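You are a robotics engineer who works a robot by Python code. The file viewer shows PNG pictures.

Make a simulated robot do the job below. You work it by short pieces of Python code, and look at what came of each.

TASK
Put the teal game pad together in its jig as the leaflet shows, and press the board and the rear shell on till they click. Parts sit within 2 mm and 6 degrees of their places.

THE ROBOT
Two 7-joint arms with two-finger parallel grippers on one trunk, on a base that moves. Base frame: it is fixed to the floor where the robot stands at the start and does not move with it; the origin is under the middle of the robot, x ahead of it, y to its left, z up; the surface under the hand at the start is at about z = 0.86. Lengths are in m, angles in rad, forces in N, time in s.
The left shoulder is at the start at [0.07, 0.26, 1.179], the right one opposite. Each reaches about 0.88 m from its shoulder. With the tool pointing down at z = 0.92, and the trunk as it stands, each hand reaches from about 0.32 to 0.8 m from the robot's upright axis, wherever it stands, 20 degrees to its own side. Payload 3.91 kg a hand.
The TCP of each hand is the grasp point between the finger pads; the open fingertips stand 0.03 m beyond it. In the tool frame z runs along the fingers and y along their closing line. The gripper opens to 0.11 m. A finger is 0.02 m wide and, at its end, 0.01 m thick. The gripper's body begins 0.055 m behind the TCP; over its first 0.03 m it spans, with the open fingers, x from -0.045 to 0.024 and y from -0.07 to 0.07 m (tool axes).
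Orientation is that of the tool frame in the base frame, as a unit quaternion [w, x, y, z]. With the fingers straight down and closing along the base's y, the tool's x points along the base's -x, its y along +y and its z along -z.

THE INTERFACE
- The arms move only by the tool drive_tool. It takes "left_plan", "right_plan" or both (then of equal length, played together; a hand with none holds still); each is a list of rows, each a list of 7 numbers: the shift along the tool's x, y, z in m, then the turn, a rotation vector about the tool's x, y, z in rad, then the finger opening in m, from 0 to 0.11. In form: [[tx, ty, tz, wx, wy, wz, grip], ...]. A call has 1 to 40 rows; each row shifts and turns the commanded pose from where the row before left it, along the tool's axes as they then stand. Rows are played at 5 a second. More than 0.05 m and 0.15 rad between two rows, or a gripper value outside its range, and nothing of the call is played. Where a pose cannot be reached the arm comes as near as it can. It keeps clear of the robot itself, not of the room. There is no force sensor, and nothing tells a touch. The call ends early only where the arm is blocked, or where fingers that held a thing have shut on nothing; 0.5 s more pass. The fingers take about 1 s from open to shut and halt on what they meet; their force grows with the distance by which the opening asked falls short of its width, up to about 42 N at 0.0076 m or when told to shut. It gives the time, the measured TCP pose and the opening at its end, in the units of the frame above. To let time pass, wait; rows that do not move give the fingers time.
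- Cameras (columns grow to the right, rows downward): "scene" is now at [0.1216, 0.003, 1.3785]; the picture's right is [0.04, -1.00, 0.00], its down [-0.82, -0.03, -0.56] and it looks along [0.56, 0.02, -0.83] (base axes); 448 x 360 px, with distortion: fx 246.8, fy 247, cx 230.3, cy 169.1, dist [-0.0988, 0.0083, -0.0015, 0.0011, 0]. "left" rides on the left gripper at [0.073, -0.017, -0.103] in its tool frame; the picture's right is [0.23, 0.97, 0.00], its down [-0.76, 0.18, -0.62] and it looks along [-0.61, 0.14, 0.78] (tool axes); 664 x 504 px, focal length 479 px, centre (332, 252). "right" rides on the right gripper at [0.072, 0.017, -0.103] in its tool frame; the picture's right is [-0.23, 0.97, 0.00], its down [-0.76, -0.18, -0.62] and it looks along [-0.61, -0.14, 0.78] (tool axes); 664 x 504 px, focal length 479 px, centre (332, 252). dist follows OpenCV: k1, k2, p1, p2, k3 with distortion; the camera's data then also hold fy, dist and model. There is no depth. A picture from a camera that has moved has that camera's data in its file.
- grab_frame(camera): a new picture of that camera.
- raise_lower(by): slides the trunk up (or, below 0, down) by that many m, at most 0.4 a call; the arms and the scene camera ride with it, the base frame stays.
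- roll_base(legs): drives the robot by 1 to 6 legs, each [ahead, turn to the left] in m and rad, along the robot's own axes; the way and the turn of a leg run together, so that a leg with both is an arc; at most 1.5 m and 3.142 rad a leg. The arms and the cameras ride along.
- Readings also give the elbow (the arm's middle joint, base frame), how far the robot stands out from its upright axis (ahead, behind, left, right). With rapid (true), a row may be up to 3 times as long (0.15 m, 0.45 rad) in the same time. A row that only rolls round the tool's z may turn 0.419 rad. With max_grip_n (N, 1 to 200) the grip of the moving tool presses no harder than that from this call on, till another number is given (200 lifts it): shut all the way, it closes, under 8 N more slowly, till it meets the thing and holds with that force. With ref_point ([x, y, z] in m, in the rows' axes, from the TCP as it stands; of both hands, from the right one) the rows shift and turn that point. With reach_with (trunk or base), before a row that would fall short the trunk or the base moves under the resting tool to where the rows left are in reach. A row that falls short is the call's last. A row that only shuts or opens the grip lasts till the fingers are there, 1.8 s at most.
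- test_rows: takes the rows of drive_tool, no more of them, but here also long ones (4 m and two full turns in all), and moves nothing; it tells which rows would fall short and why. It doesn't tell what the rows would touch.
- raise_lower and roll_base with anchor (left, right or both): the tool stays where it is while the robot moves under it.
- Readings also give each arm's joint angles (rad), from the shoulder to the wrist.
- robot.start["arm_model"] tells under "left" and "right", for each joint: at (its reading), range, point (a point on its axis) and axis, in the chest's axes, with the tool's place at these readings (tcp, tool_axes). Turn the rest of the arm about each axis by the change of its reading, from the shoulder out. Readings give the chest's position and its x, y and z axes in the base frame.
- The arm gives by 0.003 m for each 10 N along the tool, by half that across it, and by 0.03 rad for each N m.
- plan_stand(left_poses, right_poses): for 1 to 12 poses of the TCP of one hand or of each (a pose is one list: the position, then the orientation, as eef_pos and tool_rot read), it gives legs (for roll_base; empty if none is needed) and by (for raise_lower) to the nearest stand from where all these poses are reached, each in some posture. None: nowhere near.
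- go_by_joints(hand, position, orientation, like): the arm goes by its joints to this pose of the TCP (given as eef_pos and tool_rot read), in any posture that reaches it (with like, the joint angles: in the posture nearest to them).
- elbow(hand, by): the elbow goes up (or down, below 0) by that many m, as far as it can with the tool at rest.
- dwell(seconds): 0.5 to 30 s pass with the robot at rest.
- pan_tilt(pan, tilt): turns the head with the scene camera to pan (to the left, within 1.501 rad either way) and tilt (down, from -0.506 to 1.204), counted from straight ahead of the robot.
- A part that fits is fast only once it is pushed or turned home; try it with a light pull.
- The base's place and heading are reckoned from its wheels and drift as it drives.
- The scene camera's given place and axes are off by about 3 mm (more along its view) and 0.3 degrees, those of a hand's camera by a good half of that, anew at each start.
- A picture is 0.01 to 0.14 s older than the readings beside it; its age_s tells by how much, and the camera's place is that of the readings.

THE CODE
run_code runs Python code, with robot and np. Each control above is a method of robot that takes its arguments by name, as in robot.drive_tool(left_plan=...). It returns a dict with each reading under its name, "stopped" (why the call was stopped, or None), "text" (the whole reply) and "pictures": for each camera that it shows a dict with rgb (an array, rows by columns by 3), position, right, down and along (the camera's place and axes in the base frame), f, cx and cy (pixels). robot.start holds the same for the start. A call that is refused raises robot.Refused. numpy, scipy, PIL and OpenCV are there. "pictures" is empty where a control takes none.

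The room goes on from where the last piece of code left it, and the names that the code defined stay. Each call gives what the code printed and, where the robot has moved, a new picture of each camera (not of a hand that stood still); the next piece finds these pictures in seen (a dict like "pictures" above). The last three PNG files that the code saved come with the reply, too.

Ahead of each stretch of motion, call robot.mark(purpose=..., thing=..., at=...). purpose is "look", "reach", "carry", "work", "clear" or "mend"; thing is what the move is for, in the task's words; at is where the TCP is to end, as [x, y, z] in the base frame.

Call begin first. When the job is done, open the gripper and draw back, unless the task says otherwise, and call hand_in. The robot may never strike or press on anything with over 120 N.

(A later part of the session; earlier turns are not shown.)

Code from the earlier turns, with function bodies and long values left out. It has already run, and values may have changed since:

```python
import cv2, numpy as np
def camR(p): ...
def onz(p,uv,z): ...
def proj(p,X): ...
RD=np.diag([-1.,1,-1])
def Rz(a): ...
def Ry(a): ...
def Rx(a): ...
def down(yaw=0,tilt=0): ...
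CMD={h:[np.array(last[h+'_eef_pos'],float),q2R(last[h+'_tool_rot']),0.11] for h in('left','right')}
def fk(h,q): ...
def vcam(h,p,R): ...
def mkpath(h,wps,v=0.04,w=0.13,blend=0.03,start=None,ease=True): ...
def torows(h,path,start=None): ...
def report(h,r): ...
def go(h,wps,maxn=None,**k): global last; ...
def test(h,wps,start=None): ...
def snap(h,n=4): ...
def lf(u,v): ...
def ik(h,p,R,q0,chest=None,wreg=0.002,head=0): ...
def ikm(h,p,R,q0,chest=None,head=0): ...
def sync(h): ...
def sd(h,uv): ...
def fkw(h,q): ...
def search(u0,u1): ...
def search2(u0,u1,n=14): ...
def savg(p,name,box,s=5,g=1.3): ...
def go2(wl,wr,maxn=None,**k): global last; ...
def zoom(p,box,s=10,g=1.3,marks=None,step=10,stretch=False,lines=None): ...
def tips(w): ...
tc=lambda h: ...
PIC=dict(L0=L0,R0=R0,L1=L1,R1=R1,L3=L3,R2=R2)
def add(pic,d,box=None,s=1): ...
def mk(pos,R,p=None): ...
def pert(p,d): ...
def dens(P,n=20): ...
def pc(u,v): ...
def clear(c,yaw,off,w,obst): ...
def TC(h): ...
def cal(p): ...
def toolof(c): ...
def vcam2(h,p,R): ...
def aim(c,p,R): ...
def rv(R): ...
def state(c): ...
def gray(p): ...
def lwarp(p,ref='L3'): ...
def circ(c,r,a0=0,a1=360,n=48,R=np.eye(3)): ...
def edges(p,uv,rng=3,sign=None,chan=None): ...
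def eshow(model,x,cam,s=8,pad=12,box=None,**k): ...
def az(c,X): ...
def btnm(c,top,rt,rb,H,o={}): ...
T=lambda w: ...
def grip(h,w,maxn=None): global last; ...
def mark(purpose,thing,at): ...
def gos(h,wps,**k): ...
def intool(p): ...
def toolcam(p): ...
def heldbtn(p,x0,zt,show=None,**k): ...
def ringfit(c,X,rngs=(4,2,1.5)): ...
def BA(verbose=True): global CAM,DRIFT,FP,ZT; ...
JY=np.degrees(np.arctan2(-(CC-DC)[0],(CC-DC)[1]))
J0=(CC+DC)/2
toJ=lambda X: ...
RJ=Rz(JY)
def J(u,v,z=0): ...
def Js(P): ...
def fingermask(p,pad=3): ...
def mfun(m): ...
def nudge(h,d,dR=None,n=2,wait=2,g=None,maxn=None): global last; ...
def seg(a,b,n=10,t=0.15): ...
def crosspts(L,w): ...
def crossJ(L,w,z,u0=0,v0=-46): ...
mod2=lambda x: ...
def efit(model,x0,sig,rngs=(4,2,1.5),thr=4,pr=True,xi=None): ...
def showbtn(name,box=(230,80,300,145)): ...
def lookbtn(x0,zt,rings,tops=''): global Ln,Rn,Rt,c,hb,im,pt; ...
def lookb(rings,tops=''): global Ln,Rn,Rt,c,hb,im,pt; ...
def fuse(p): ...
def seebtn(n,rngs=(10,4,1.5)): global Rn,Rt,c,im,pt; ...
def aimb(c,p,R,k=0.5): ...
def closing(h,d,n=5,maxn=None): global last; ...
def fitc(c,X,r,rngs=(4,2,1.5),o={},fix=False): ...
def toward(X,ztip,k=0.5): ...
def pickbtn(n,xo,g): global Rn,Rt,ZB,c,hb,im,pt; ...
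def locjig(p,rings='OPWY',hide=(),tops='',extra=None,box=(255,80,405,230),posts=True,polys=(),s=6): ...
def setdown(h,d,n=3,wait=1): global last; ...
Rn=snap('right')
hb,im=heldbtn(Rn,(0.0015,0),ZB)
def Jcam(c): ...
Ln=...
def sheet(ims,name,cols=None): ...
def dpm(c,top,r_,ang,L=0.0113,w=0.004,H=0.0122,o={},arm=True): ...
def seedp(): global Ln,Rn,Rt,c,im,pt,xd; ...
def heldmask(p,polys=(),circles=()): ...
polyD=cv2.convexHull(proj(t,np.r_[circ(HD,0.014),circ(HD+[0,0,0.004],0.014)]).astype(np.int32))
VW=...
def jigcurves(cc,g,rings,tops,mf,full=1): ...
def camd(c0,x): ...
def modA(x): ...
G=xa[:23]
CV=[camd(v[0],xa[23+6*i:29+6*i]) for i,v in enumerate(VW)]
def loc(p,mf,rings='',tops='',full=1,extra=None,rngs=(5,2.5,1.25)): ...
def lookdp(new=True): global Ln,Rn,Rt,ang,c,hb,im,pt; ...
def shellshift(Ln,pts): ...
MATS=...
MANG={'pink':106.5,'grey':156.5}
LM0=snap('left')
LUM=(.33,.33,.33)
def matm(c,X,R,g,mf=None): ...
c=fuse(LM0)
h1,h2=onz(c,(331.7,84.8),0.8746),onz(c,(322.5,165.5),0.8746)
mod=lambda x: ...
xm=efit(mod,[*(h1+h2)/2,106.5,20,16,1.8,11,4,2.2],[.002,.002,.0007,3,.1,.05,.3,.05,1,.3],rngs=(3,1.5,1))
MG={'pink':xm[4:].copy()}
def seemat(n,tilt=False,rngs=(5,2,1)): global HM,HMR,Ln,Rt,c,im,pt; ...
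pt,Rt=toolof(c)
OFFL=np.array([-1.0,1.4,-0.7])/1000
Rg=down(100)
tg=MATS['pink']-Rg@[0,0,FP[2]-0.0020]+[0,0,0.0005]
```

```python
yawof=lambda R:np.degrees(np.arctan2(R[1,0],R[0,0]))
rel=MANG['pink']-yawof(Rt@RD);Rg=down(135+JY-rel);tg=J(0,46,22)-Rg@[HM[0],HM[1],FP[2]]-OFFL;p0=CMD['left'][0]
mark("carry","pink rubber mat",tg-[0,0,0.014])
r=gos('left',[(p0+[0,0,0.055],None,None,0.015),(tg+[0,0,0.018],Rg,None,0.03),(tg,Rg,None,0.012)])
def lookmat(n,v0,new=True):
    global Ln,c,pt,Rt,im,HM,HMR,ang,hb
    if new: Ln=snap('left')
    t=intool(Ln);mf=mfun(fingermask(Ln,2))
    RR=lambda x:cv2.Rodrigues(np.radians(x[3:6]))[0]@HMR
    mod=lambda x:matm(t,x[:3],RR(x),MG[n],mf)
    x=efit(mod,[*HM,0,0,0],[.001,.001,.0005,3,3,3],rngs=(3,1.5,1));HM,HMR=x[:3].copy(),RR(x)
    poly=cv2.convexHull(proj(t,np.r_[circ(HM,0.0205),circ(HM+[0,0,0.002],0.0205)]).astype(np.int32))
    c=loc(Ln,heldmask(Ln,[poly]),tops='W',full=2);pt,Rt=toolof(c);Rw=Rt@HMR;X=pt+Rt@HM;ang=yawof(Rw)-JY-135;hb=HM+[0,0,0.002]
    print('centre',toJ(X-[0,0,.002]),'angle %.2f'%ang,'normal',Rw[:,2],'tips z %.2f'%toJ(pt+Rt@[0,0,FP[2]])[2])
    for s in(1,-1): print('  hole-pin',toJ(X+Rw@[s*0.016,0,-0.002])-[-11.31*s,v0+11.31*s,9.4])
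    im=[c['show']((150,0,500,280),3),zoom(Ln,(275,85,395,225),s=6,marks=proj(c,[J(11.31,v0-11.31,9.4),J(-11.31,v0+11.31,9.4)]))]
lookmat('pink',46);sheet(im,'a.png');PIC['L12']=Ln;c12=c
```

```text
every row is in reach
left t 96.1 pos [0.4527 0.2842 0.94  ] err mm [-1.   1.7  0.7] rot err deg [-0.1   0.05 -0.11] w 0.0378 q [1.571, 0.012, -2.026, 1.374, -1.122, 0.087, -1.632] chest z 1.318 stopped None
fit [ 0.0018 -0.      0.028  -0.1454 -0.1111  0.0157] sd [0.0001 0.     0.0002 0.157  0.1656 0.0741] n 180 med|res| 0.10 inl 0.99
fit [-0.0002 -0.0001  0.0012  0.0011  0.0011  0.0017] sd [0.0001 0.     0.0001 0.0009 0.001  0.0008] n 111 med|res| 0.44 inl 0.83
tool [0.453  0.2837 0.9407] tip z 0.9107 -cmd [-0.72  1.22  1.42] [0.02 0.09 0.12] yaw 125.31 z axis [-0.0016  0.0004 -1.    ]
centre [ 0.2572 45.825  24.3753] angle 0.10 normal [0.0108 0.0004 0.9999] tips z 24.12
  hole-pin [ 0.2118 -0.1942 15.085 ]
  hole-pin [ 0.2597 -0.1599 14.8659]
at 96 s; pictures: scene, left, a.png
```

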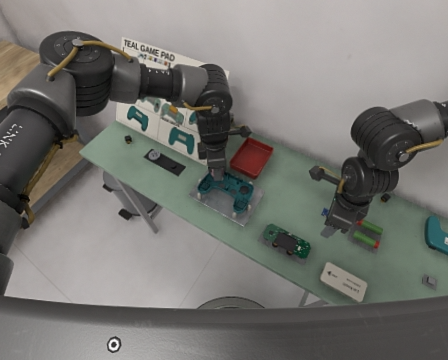

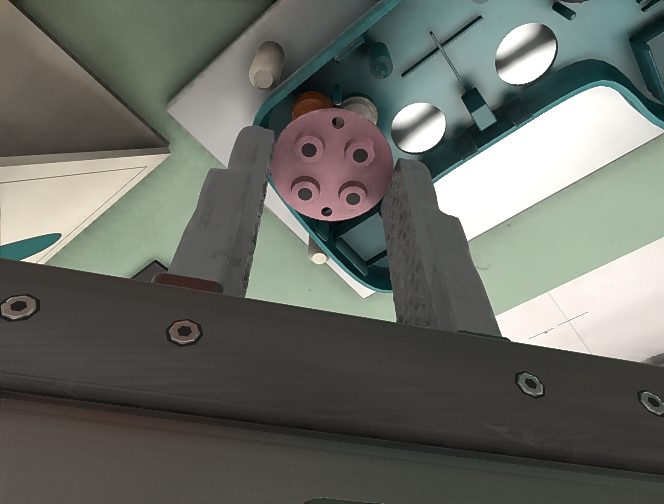

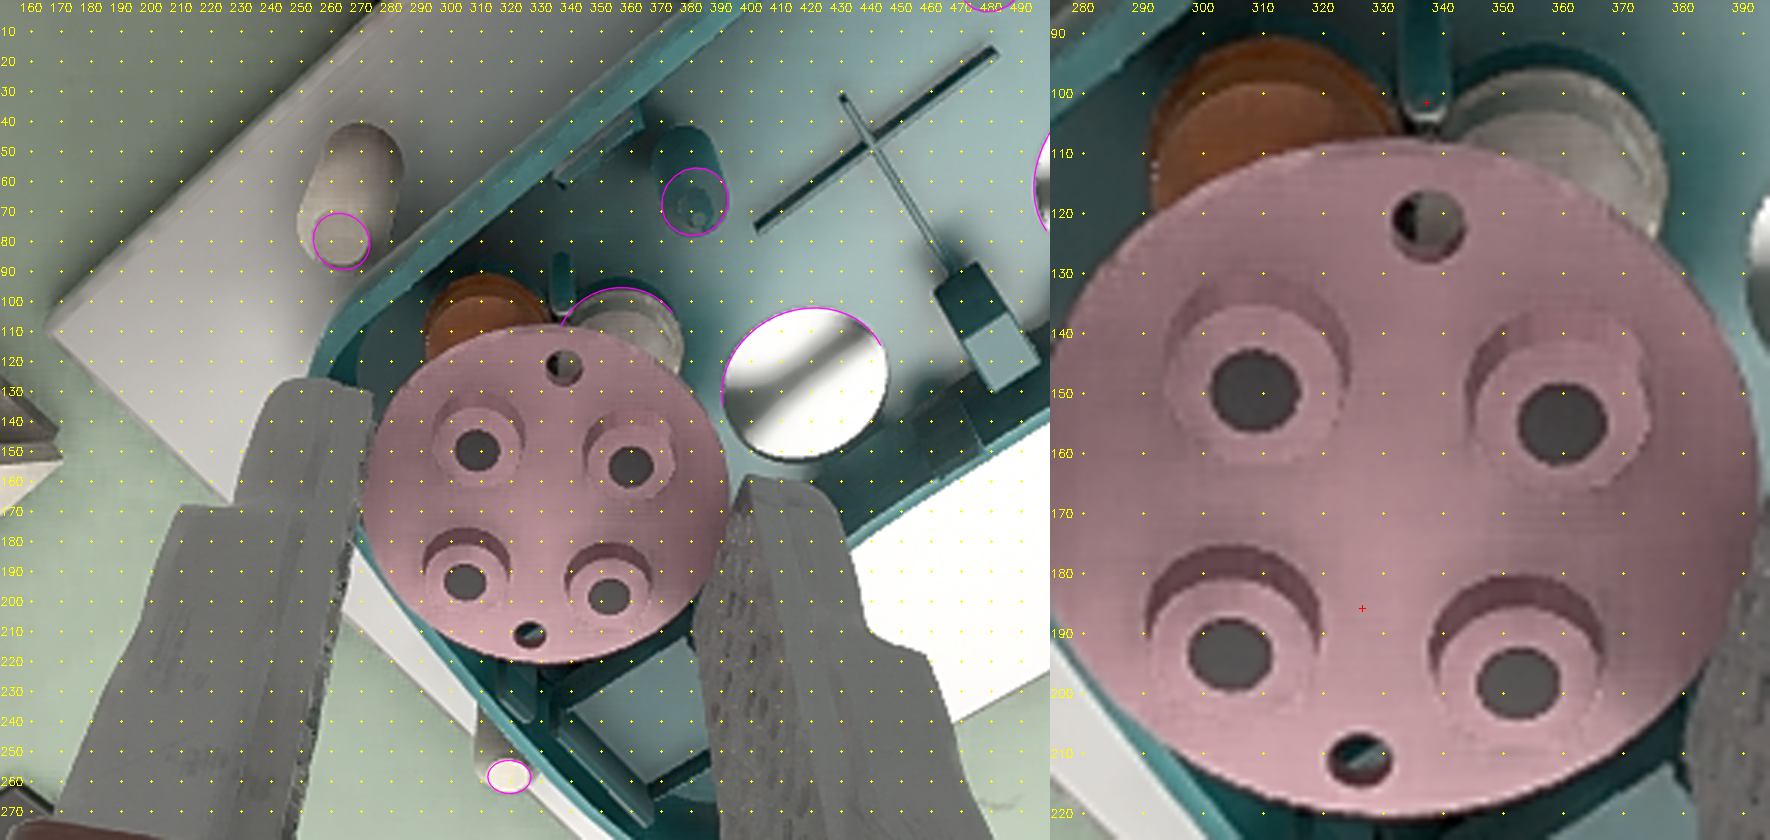

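```python
def rectJ(u0,u1,v0,v1,z,n=8):
    P=Js([(u0,v0,z),(u1,v0,z),(u1,v1,z),(u0,v1,z),(u0,v0,z)]);return [seg(P[i],P[i+1],n) for i in range(4)]
mod=lambda x:[(CV[i],e,dict(mask=VW[i][1])) for i in(0,3) for e in rectJ(*x)]
BL=efit(mod,[-26,-18,-2.6,2.9,11],[.5]*5,rngs=(2,1.25),thr=2)
mod=lambda x:[(CV[i],seg(J(x[0],a,x[1]),J(x[0],b,x[1]),16,0),dict(mask=VW[i][1])) for i in range(5) for a,b in((-14,14),(30,52),(-52,-30))]
FW=efit(mod,[22.9,7.3],[.5,1],rngs=(2,1.25),thr=2)
def shellcurves(cc,mf,tops='',dr=0):
    cur=[(a,o) for a,o in jigcurves(cc,G+np.eye(23)[18]*dr,'',tops,mf,2)];cur=cur[:len(tops)]+cur[len(tops)+6:]
    cur+=[(e,dict(mask=mf)) for e in rectJ(*BL)]+[(seg(J(FW[0],a,FW[1]),J(FW[0],b,FW[1]),12,0),dict(mask=mf)) for a,b in((-14,14),(30,52),(-52,-30))]
    return cur
SH=np.zeros(3)
def loc2(p,mf,tops='',curves=shellcurves,rngs=(4,2,1.25)):
    """camera in the shell's own frame; pegs may be shifted against it"""
    c0=fuse(p);ctr=toolof(c0)[0]+[0,0,-0.04];pegs=jigcurves(c0,G,'','',mf,2)[:6];cur=curves(c0,mf,tops)
    def cam(x): Rr=cv2.Rodrigues(x[3:6])[0];return mk(ctr+Rr@(c0['position']-ctr)+x[:3],Rr@camR(c0),c0)
    def mod(x):
        c=cam(x);return [(c,a,o) for a,o in cur]+[(c,(a-J0-RJ@[x[6]/1000,x[7]/1000,0])@Rz(x[8])+J0,o) for a,o in pegs]
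    x=efit(mod,np.r_[np.zeros(6),SH],[.0007]*3+[.001,.001,.003,.3,.3,.2],rngs=rngs,thr=2.5);c=cam(x);state(c);c['sh']=x[6:];c['show']=lambda box,s:eshow(mod,x,c0,box=box,s=s);return c
loc2(Rn,heldmask(Rn,[polyD-[0,15]]))
def lookmat(n,v0,new=True):
    global Ln,c,pt,Rt,im,HM,HMR,ang,hb
    if new: Ln=snap('left')
    t=intool(Ln);mf=mfun(fingermask(Ln,2))
    RR=lambda x:cv2.Rodrigues(np.radians(x[3:6]))[0]@HMR
    mod=lambda x:matm(t,x[:3],RR(x),MG[n],mf)
    x=efit(mod,[*HM,0,0,0],[.001,.001,.0005,3,3,3],rngs=(3,1.5,1));HM,HMR=x[:3].copy(),RR(x)
    poly=cv2.convexHull(proj(t,np.r_[circ(HM,0.0205),circ(HM+[0,0,0.002],0.0205)]).astype(np.int32))
    c=loc2(Ln,heldmask(Ln,[poly]),tops='OW' if v0>0 else '');pt,Rt=toolof(c);Rw=Rt@HMR;X=pt+Rt@HM;ang=yawof(Rw)-JY-135;hb=HM+[0,0,0.002]
    print('centre',toJ(X-[0,0,.002]),'angle %.2f'%ang,'normal',Rw[:,2],'tips z %.2f'%toJ(pt+Rt@[0,0,FP[2]])[2])
    for s in(1,-1): print('  hole-pin',toJ(X+Rw@[s*0.016,0,-0.002])-[-11.31*s,v0+11.31*s,9.4])
    im=[c['show']((150,0,560,280),3),zoom(Ln,(275,85,395,225),s=6,marks=proj(c,[J(11.31,v0-11.31,9.6),J(-11.31,v0+11.31,9.6)]))]
lookmat('pink',46,False);sheet(im,'a.png')
```

```text
fit [-25.9451 -18.3134  -2.8088   2.8555  10.8354] sd [0.0265 0.0386 0.0451 0.0423 0.0499] n 64 med|res| 0.11 inl 0.92
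fit [22.8948  7.9749] sd [0.0119 0.0421] n 148 med|res| 0.16 inl 1.00
fit [ 0.0002 -0.0008 -0.0001  0.      0.0003 -0.0004 -0.292   0.0677 -0.1767] sd [0.     0.     0.0001 0.0009 0.0009 0.0012 0.1652 0.1989 0.1364] n 80 med|res| 0.14 inl 0.94
tool [0.4493 0.1875 0.9246] tip z 0.8946 -cmd [-0.64 -0.56  2.56] [-0.24  0.06 -0.09] yaw -81.26 z axis [-0.001  -0.0042 -1.    ]
fit [ 0.0018 -0.      0.028  -0.0002  0.0028 -0.0001] sd [0.0001 0.     0.0002 0.157  0.1656 0.0741] n 180 med|res| 0.10 inl 0.99
fit [-0.0003 -0.0001  0.0004  0.0004  0.001  -0.0018 -0.2676  0.4126  0.3542] sd [0.     0.     0.0001 0.0009 0.0009 0.0007 0.0772 0.0625 0.0661] n 177 med|res| 0.16 inl 0.92
tool [0.4529 0.2838 0.94  ] tip z 0.9100 -cmd [-0.83  1.32  0.68] [-0.02  0.08 -0.08] yaw 125.11 z axis [-0.0014 -0.0003 -1.    ]
centre [ 0.1477 45.8918 23.6373] angle -0.10 normal [0.0106 0.0012 0.9999] tips z 23.38
  hole-pin [ 0.1425 -0.0889 14.3358]
  hole-pin [ 0.1108 -0.1346 14.139 ]
at 96 s; pictures: a.png
```

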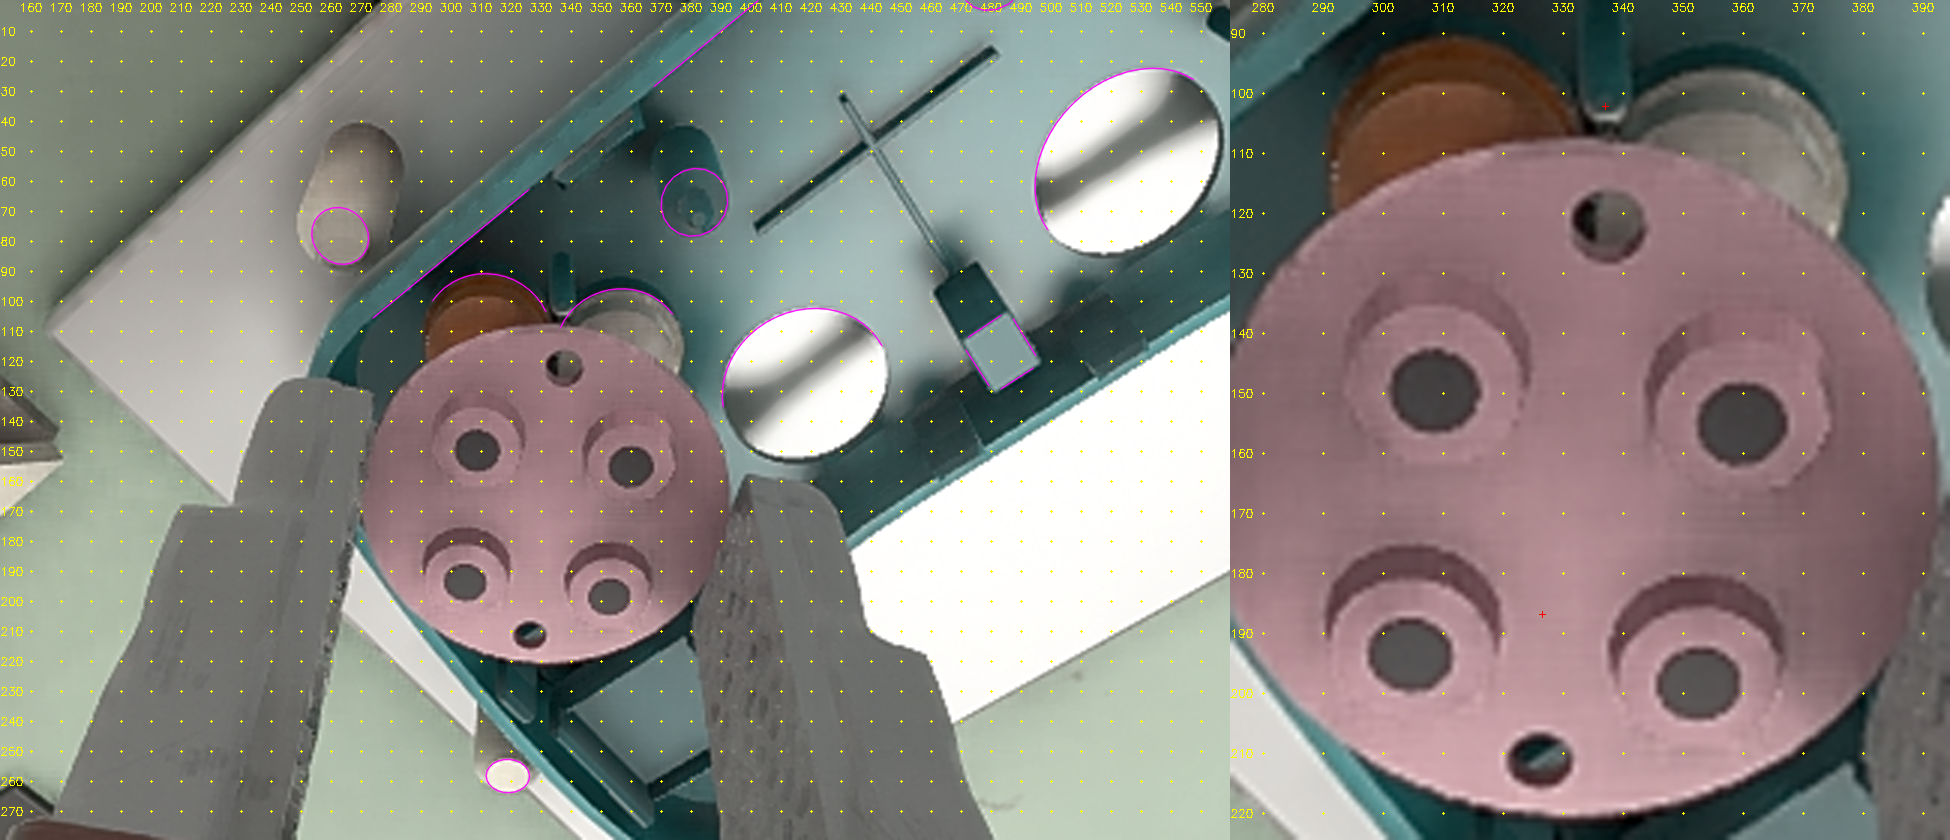

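```python
def towardL(X,ztip,k=0.6):
    d=X-(pt+Rt@hb);d[2]=J(0,0,ztip)[2]-(pt+Rt@[0,0,FP[2]])[2]
    d+=(1-k)*(pt-CMD['left'][0]-OFFL);print('d',d*1000);return d
OFFL=np.array([-1.1,1.5,0.0])/1000
setdown('left',towardL(J(0,46),11.0),n=3)
lookmat('pink',46);sheet(im,'a.png')
```

```text
d [ -0.0296   0.0449 -12.1059]
left t 96.9 pos [0.4528 0.2822 0.9266] err mm [-0.9 -0.3 -0.6] rot err deg [-0.1   0.05 -0.11] w 0.0378 q [1.546, 0.005, -2.04, 1.349, -1.107, 0.077, -1.646] chest z 1.318 stopped None
fit [ 0.0018 -0.      0.028   0.1816  0.0365  0.0341] sd [0.0001 0.     0.0002 0.1521 0.1595 0.0744] n 192 med|res| 0.11 inl 0.98
fit [ 0.0002 -0.0002  0.0013  0.0005  0.0011  0.0002 -0.3001  0.4295  0.2843] sd [0.     0.     0.0001 0.0008 0.0009 0.0007 0.0767 0.0603 0.0628] n 166 med|res| 0.15 inl 0.93
tool [0.453  0.2835 0.9271] tip z 0.8971 -cmd [-0.63  0.98 -0.12] [-0.07  0.11 -0.05] yaw 125.14 z axis [-0.0019 -0.0012 -1.    ]
centre [ 0.3093 45.603  10.7065] angle -0.10 normal [0.0081 0.0007 1.    ] tips z 10.48
  hole-pin [ 0.3096 -0.3759  1.3841]
  hole-pin [ 0.2768 -0.4229  1.2289]
at 97 s; pictures: scene, left, a.png
```

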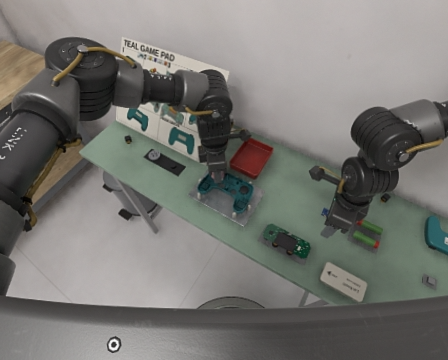

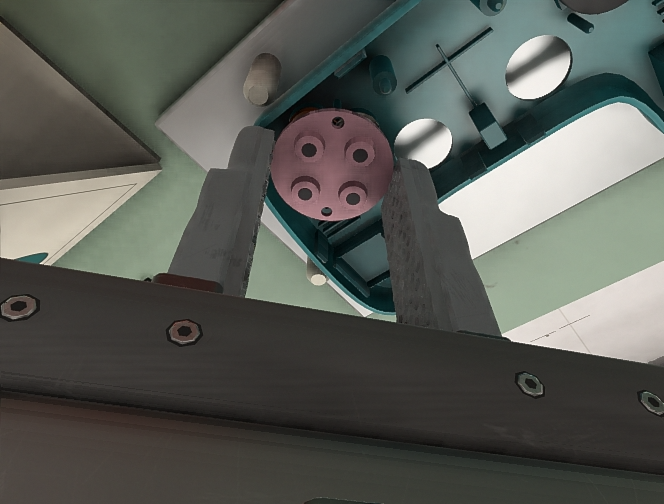

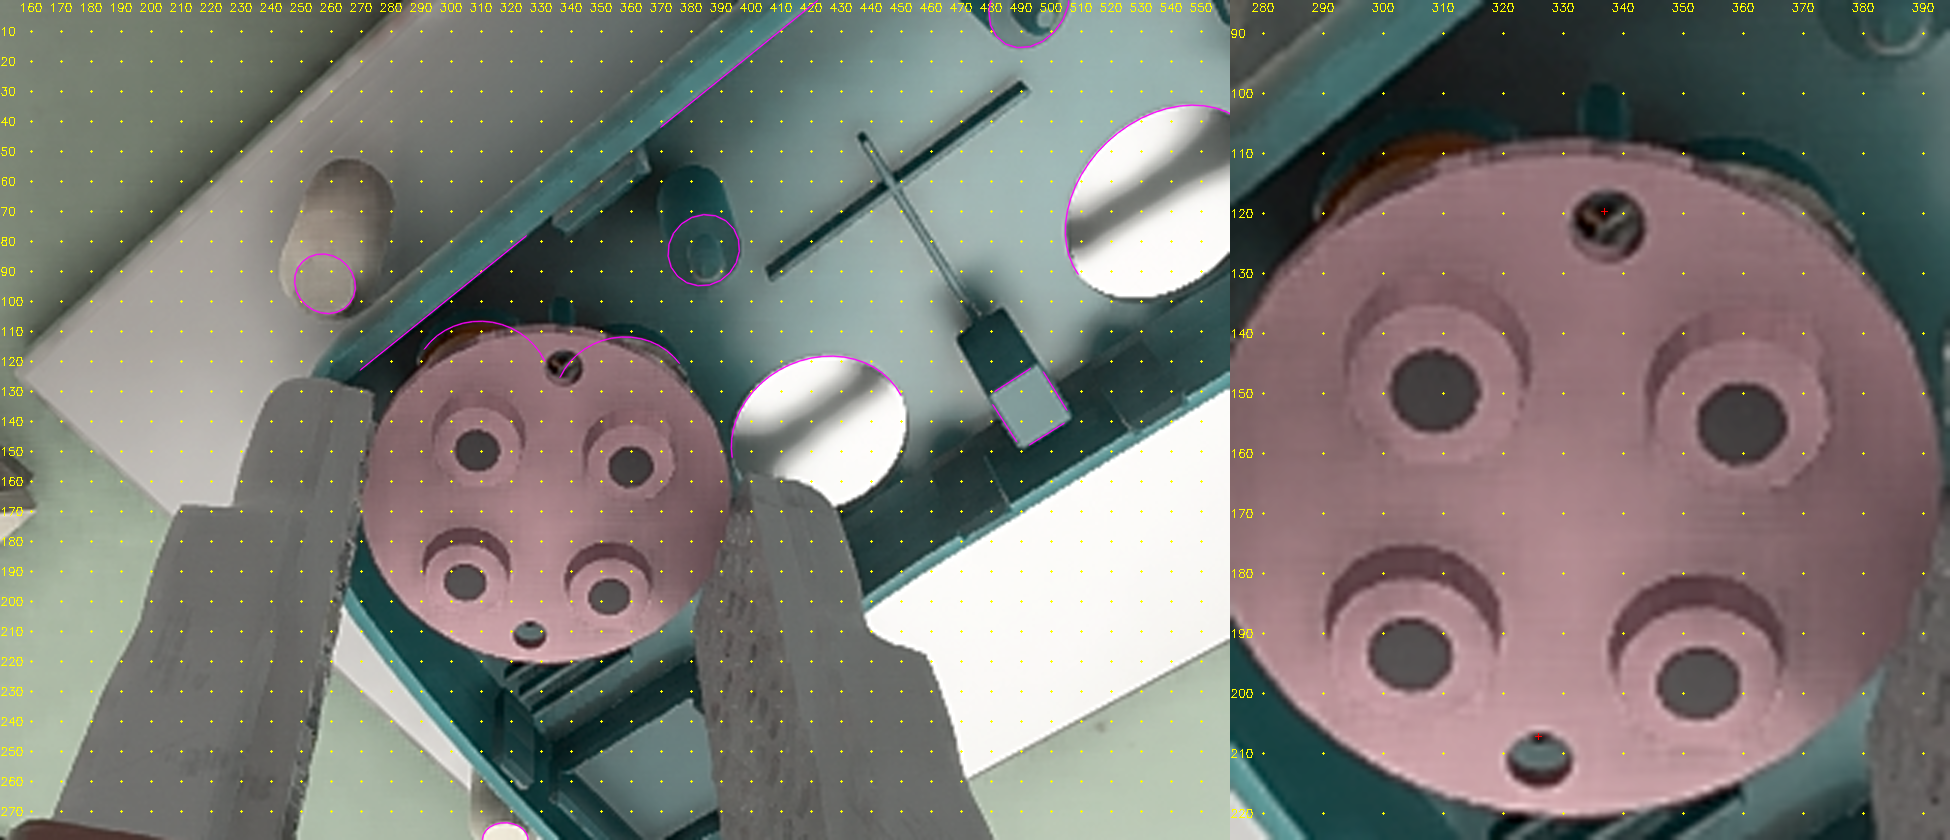

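```python
setdown('left',towardL(J(0,46),8.6),n=2)
lookmat('pink',46);q=toJ(pt+Rt@hb);ims=[im[1]]
if np.linalg.norm(q[:2]-[0,46])<0.5 and q[2]<9.4:
    mark("clear","pink rubber mat",CMD['left'][0]);grip('left',0.043)
    Ln=snap('left');ims.append(zoom(Ln,(255,85,405,225),s=6))
sheet(ims,'a.png')
```

```text
d [-0.095   0.2075 -1.9241]
left t 97.6 pos [0.4523 0.2823 0.9247] err mm [-1.3 -0.4 -0.5] rot err deg [-0.1   0.05 -0.11] w 0.0378 q [1.543, 0.003, -2.04, 1.349, -1.105, 0.073, -1.644] chest z 1.318 stopped None
fit [ 0.0018 -0.      0.028   0.0314  0.0242  0.005 ] sd [0.0001 0.     0.0002 0.1497 0.1554 0.0724] n 195 med|res| 0.10 inl 0.99
fit [ 0.0002  0.0005  0.001   0.0006  0.0007 -0.0007 -0.3     0.3234  0.2374] sd [0.     0.     0.0001 0.0008 0.0009 0.0006 0.0695 0.0583 0.0612] n 159 med|res| 0.14 inl 0.96
tool [0.4527 0.2831 0.9253] tip z 0.8953 -cmd [-0.89  0.41  0.04] [-0.04  0.16 -0.02] yaw 125.17 z axis [-0.0028 -0.0008 -1.    ]
centre [-0.0283 45.2249  8.9716] angle -0.07 normal [0.0083 0.0004 1.    ] tips z 8.71
  hole-pin [-0.0338 -0.7587 -0.3446]
  hole-pin [-0.0558 -0.7949 -0.512 ]
at 98 s; pictures: scene, a.png
```

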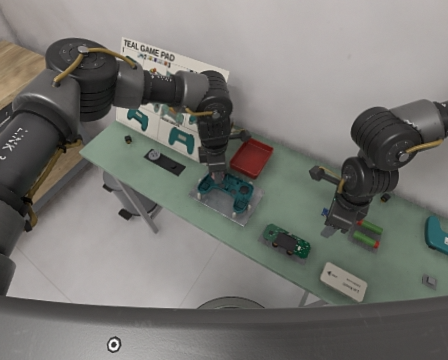

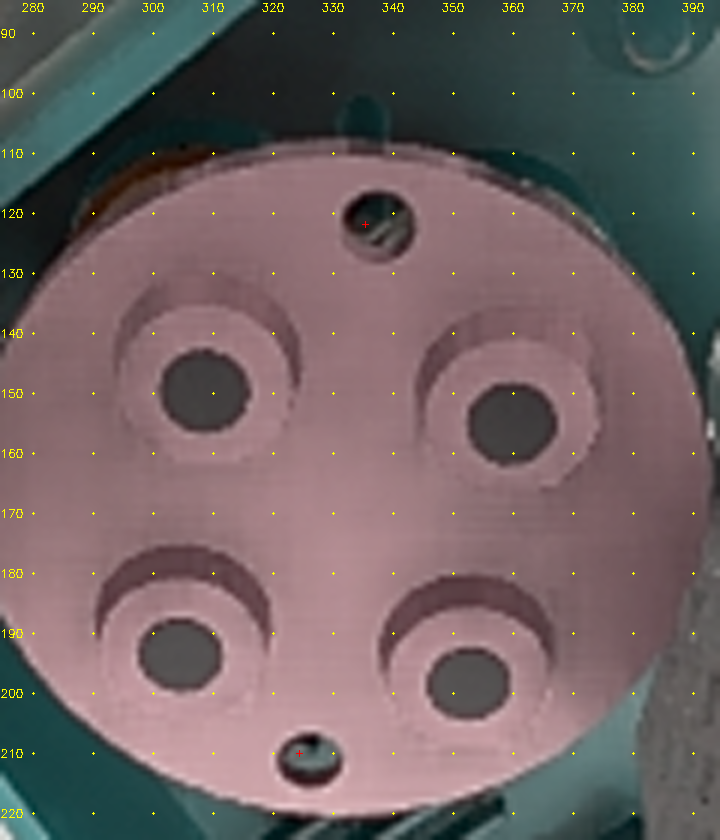

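```python
nudge('left',RJ@[0,0.00045,-0.0002],n=1,wait=0)
lookmat('pink',46);q=toJ(pt+Rt@hb);ims=[im[1]]
if np.linalg.norm(q[:2]-[0,46])<0.7 and q[2]<9.5:
    mark("clear","pink rubber mat",CMD['left'][0]);grip('left',0.043)
    Ln=snap('left');ims.append(zoom(Ln,(255,85,405,225),s=6))
sheet(ims,'a.png')
```

```text
left t 98.0 pos [0.4541 0.2841 0.9238] err mm [ 0.5  0.9 -1.2] rot err deg [-0.1   0.05 -0.11] w 0.0378 q [1.543, 0.003, -2.042, 1.346, -1.105, 0.075, -1.649] chest z 1.318 stopped None
fit [ 0.0018 -0.      0.028  -0.0081 -0.0161 -0.014 ] sd [0.0001 0.     0.0002 0.1533 0.1567 0.0729] n 194 med|res| 0.11 inl 0.99
fit [-0.0002 -0.0003  0.0012  0.0004  0.0007 -0.0012 -0.2791  0.3797  0.2809] sd [0.     0.     0.0001 0.0008 0.0009 0.0007 0.0686 0.0601 0.0618] n 159 med|res| 0.13 inl 0.91
tool [0.4532 0.2841 0.9251] tip z 0.8951 -cmd [-0.35  0.95  0.07] [ 0.    0.12 -0.05] yaw 125.14 z axis [-0.0021  0.     -1.    ]
centre [ 0.4713 46.2854  8.7548] angle -0.09 normal [ 0.0079 -0.0006  1.    ] tips z 8.54
  hole-pin [ 0.4707  0.3079 -0.5545]
  hole-pin [ 0.4404  0.2636 -0.7357]
left t 98.8 pos [0.4547 0.2855 0.9244] err mm [ 1.1  2.3 -0.6] rot err deg [-0.1   0.05 -0.11] w 0.0429 q [1.543, 0.007, -2.042, 1.346, -1.103, 0.075, -1.651] chest z 1.318 stopped None
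at 99 s; pictures: scene, left, a.png
```

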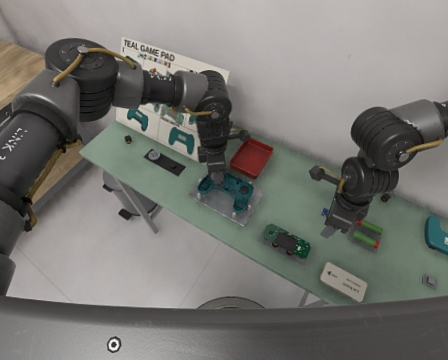

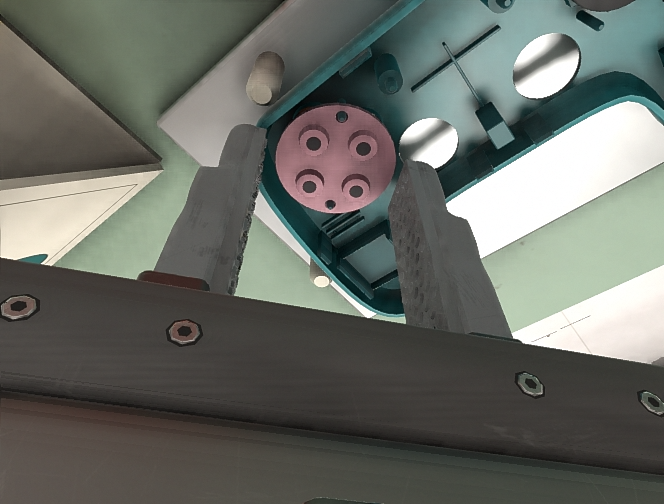

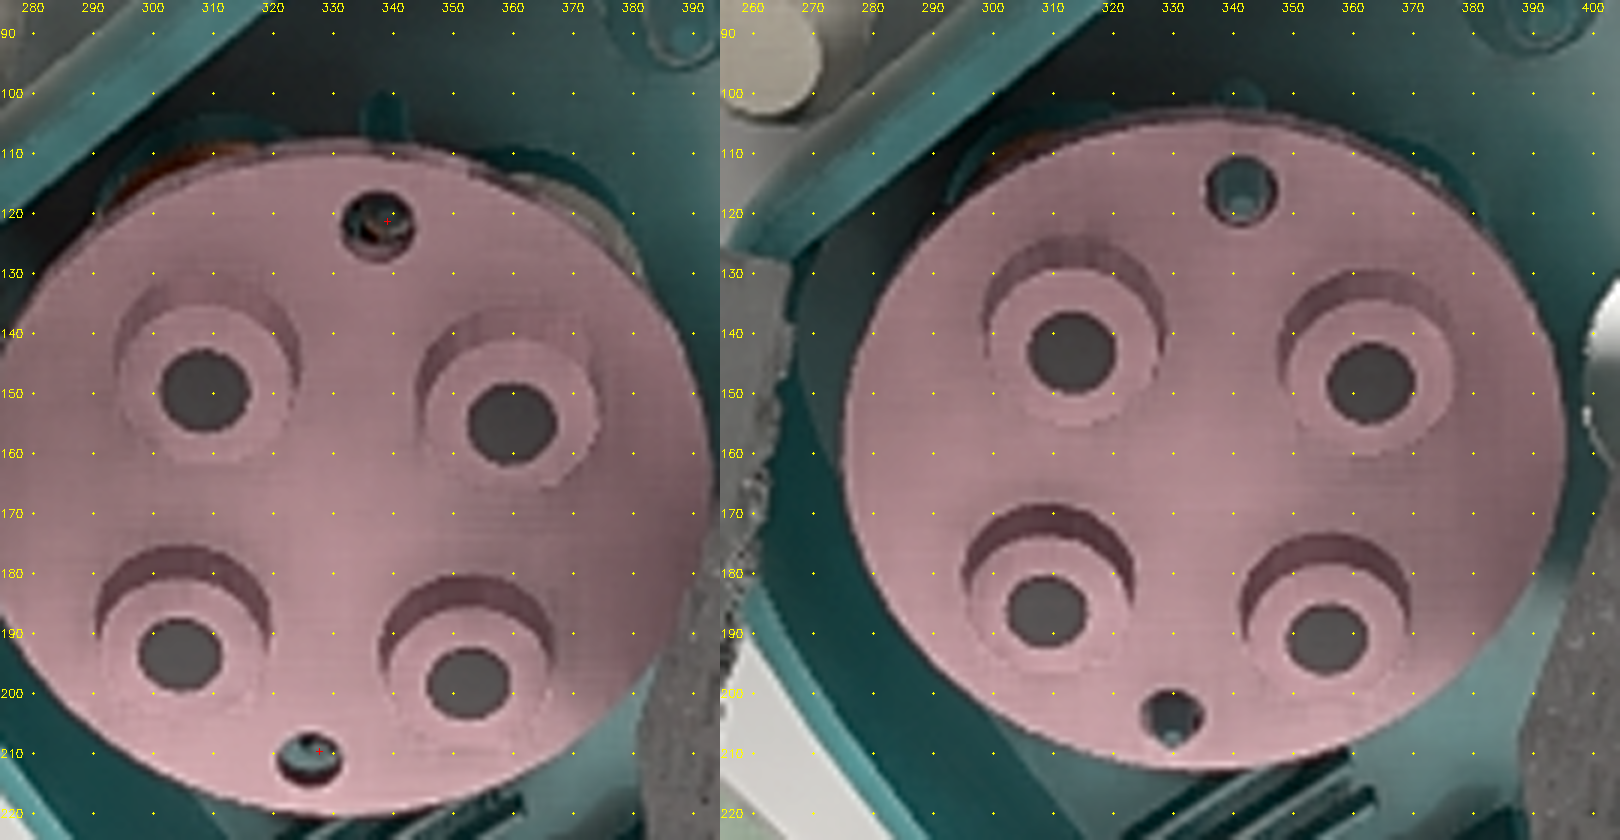

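```python
SH=np.array([-0.28,0.35,0.25])
def checkmat(p,n,v0):
    c0=fuse(p);poly=cv2.convexHull(proj(c0,circ(J(0,v0,6),0.0215)).astype(np.int32));cc=loc2(p,heldmask(p,[poly]))
    RR=lambda x:cv2.Rodrigues(np.radians([x[4],x[5],0.]))[0]@Rz(135+JY+x[3])
    mod=lambda x:matm(cc,J(*x[:3]),RR(x),MG[n],heldmask(p));return efit(mod,[0,v0,6.3,0,0,0],[1,1,2,3,3,3],rngs=(4,2,1))
x=checkmat(Ln,'pink',46)
if x[2]<7:
    Rg=down(102);tg=MATS['grey']+[0.0005,0,0.056]-OFFL;p0=CMD['left'][0]
    mark("reach","grey rubber mat",tg-[0,0,0.03])
    r=gos('left',[(p0+[0,0,0.04],None,None,0.02),(tg+[0,-0.01,0.025],Rg,0.052),(tg,Rg,0.052,0.02)])
    LM1=snap('left');c=fuse(LM1);state(c)
    mod=lambda x:matm(c,x[:3],Rz(x[3]),[19.6,16,1.83,x[4],x[5],2.27])
    xm=efit(mod,[*MATS['grey'][:2],0.8735,156.5,8.2,3.44],[.003,.003,.001,3,.5,.2],rngs=(5,2,1));print(xm[4:])
    sheet([eshow(mod,xm,c,s=7)],'a.png')
```

```text
fit [-0.0012 -0.0001  0.0007  0.0012  0.001  -0.0004 -0.3064  0.3287  0.2225] sd [0.     0.     0.0001 0.0008 0.0009 0.0007 0.0641 0.0589 0.0575] n 154 med|res| 0.11 inl 0.95
tool [0.4531 0.2854 0.9248] tip z 0.8948 -cmd [-0.51  2.18 -0.23] [-0.11  0.16 -0.01] yaw 125.18 z axis [-0.0028 -0.002  -1.    ]
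fit [-0.6426 46.5867  5.7374 -0.0423  0.0943  0.0361] sd [0.0704 0.0573 0.1621 0.0839 0.1621 0.1483] n 203 med|res| 0.11 inl 0.99
every row is in reach
left t 101.3 pos [0.44   0.5139 0.9298] err mm [ 0.6 -1.8 -0.8] rot err deg [ 0.06  0.25 -0.23] w 0.0519 q [1.609, 0.286, -2.265, 1.124, -0.956, 0.312, -2.496] chest z 1.318 stopped None
tool [0.4396 0.5145 0.9304] tip z 0.9004 -cmd [ 0.17 -1.22 -0.25] [0.03 0.16 0.08] yaw 102.08 z axis [-0.0028  0.0005 -1.    ]
fit [  0.4398   0.5168   0.8739 156.7724   8.0172   3.3846] sd [0.     0.0001 0.0001 0.0852 0.0215 0.0564] n 207 med|res| 0.09 inl 0.98
[8.0172 3.3846]
at 101 s; pictures: scene, left, a.png
```

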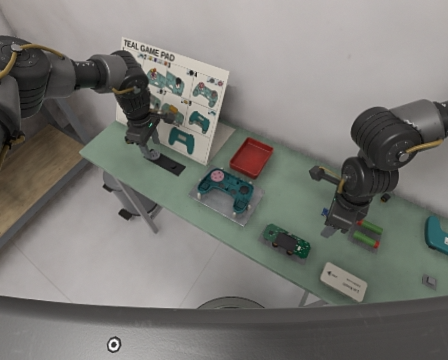

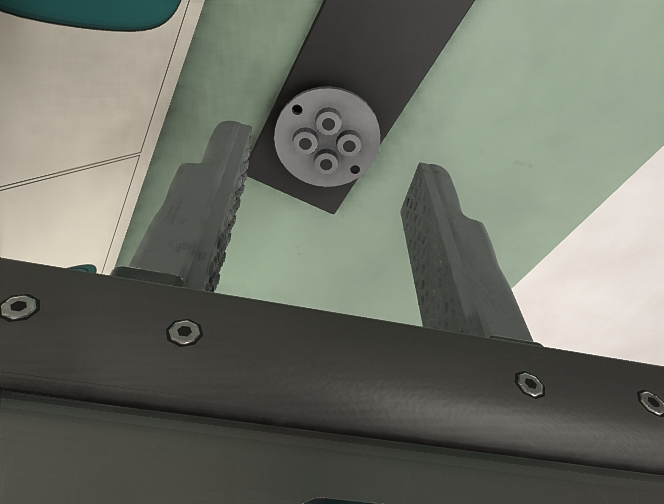

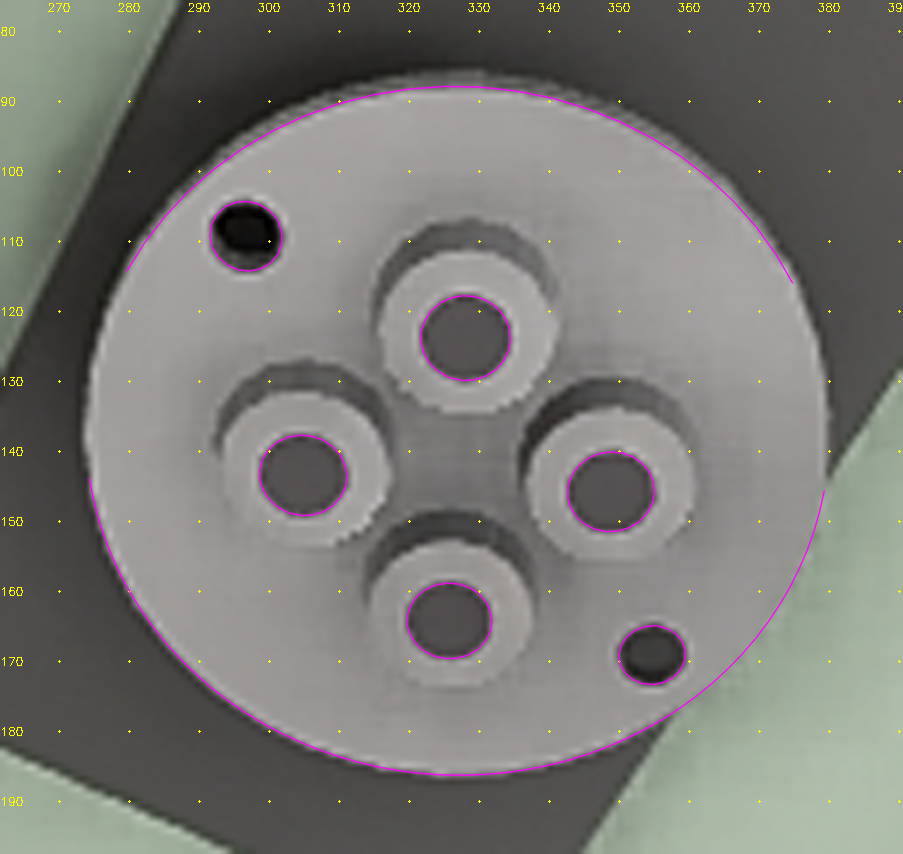

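```python
MG['grey']=np.array([19.6,16,1.83,8.015,3.42,2.27]);MATS['grey']=xm[:3].copy();MANG['grey']=xm[3]
tg=MATS['grey']-Rg@[0,0,FP[2]-0.0021]
go('left',[(tg-np.array([-0.3,0.0,-0.3])/1000,Rg,0.047,0.012)])
seemat('grey')
if 0.0273<HM[2]<0.0287 and abs(HM[1])<0.0012:
    grip('left',0.0,3);seemat('grey',True)
sheet([im],'a.png')
```

```text
left t 102.5 pos [0.4392 0.5182 0.9013] err mm [-0.9  1.4 -1. ] rot err deg [ 0.32  0.03 -0.07] w 0.0457 q [1.55, 0.267, -2.281, 1.058, -0.916, 0.305, -2.515] chest z 1.318 stopped None
tool [0.4395 0.5178 0.9006] tip z 0.8706 -cmd [-0.58  0.95 -1.71] [0.16 0.   0.08] yaw 102.08 z axis [-0.      0.0028 -1.    ]
fit [  0.4386   0.5171   0.8729 156.7138  -0.0068  -0.0152] sd [0.     0.0001 0.0001 0.0875 0.0851 0.0817] n 207 med|res| 0.11 inl 0.99
in tool [ 0.5169  1.0561 27.7175]
left t 103.9 pos [0.4388 0.5185 0.9011] err mm [-1.3  1.7 -1.2] rot err deg [ 0.32  0.03 -0.07] w 0.0377 q [1.55, 0.269, -2.281, 1.058, -0.916, 0.305, -2.515] chest z 1.318 stopped None
tool [0.4391 0.5181 0.9004] tip z 0.8704 -cmd [-0.98  1.26 -1.91] [0.16 0.01 0.06] yaw 102.06 z axis [-0.0003  0.0029 -1.    ]
fit [  0.4391   0.5183   0.8729 157.6584   0.0133  -0.0315] sd [0.     0.0001 0.0002 0.095  0.1793 0.1537] n 193 med|res| 0.12 inl 0.99
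in tool [-0.0818 -0.0228 27.5027]
at 104 s; pictures: scene, left, a.png
```

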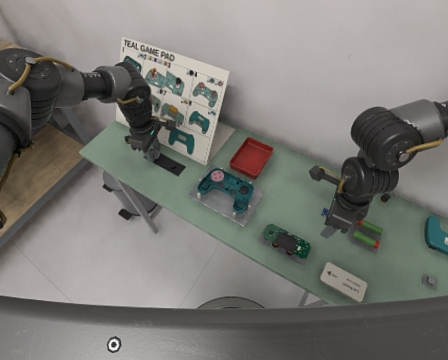

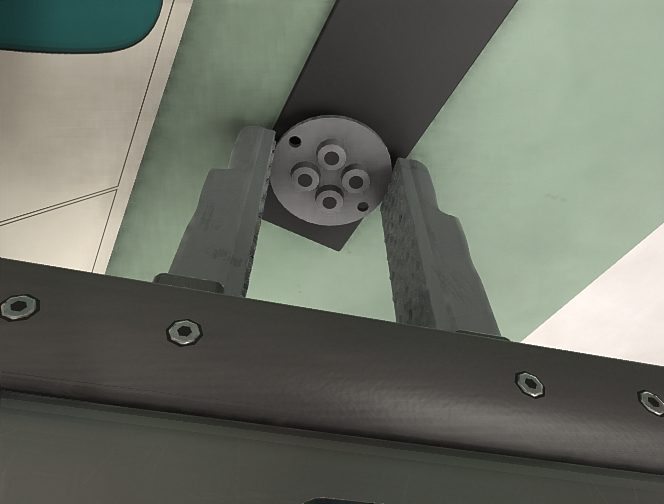

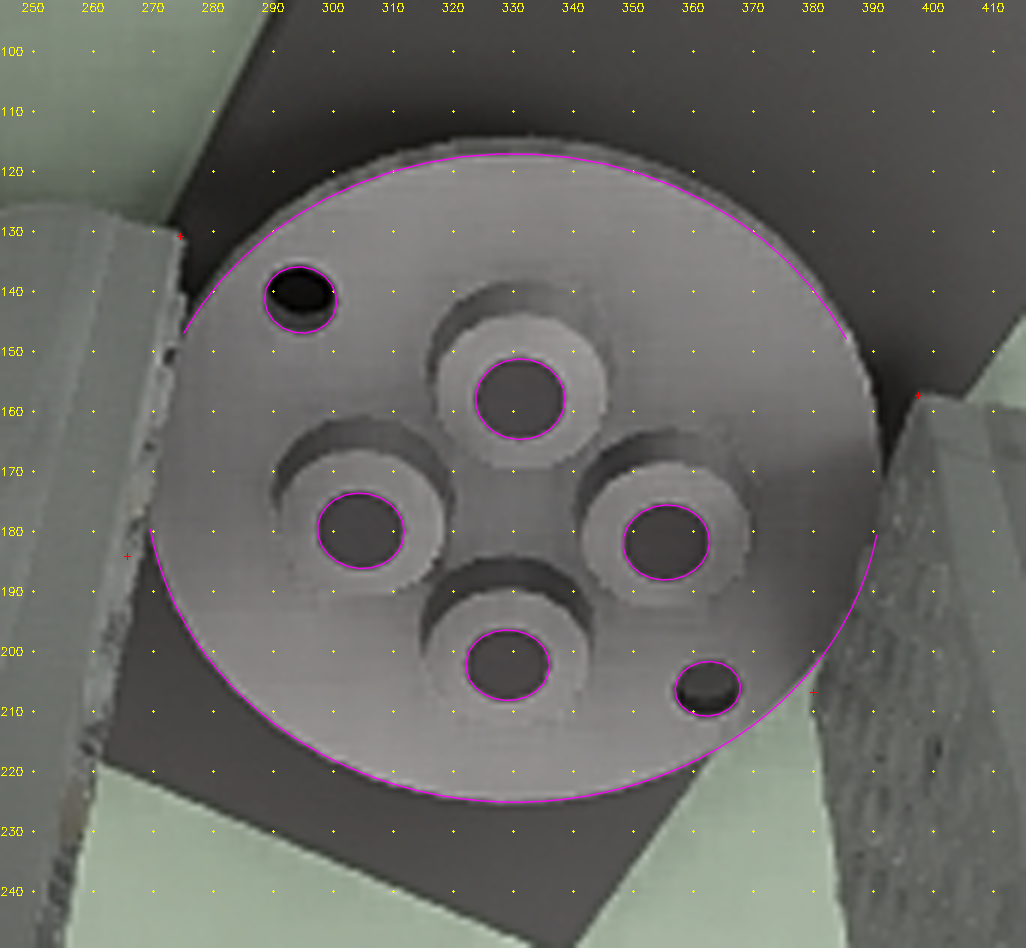

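```python
OFFL=np.array([-0.7,1.0,0.0])/1000
rel=MANG['grey']-yawof(Rt@RD);Rg=down(135+JY+0.2-rel);tg=J(0,-46,18)-Rg@[HM[0],HM[1],FP[2]]-OFFL;p0=CMD['left'][0]
mark("carry","grey rubber mat",tg-[0,0,0.01])
r=gos('left',[(p0+[0,0,0.058],None,None,0.018),(tg+[0,0,0.025],Rg,None,0.035),(tg,Rg,None,0.012)])
lookmat('grey',-46);sheet(im,'a.png');PIC['L13']=Ln;c13=c
```

```text
every row is in reach
left t 107.6 pos [0.4504 0.1912 0.9351] err mm [1.2 1.7 0.5] rot err deg [0.   0.   0.14] w 0.0377 q [1.611, -0.201, -2.128, 1.377, -1.021, 0.141, -2.257] chest z 1.3187 stopped None
fit [-0.     -0.      0.0274 -0.0969  0.0305 -0.0577] sd [0.0001 0.     0.0002 0.1456 0.1646 0.0942] n 194 med|res| 0.12 inl 0.99
fit [-0.0001 -0.0007  0.0011 -0.0004  0.0019 -0.0002 -0.1485  0.4137 -0.151 ] sd [0.0001 0.0002 0.0002 0.001  0.001  0.002  0.1215 0.1293 0.1201] n 113 med|res| 0.23 inl 0.89
tool [0.4509 0.1912 0.9353] tip z 0.9053 -cmd [1.71 1.73 0.77] [-0.11  0.02  0.31] yaw 76.68 z axis [-0.0003 -0.002  -1.    ]
centre [  2.3533 -45.2452  19.5836] angle 0.57 normal [0.0024 0.0048 1.    ] tips z 18.77
  hole-pin [ 2.2337  0.6359 10.1526]
  hole-pin [ 2.4643  0.8539 10.2146]
at 108 s; pictures: scene, left, a.png
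```

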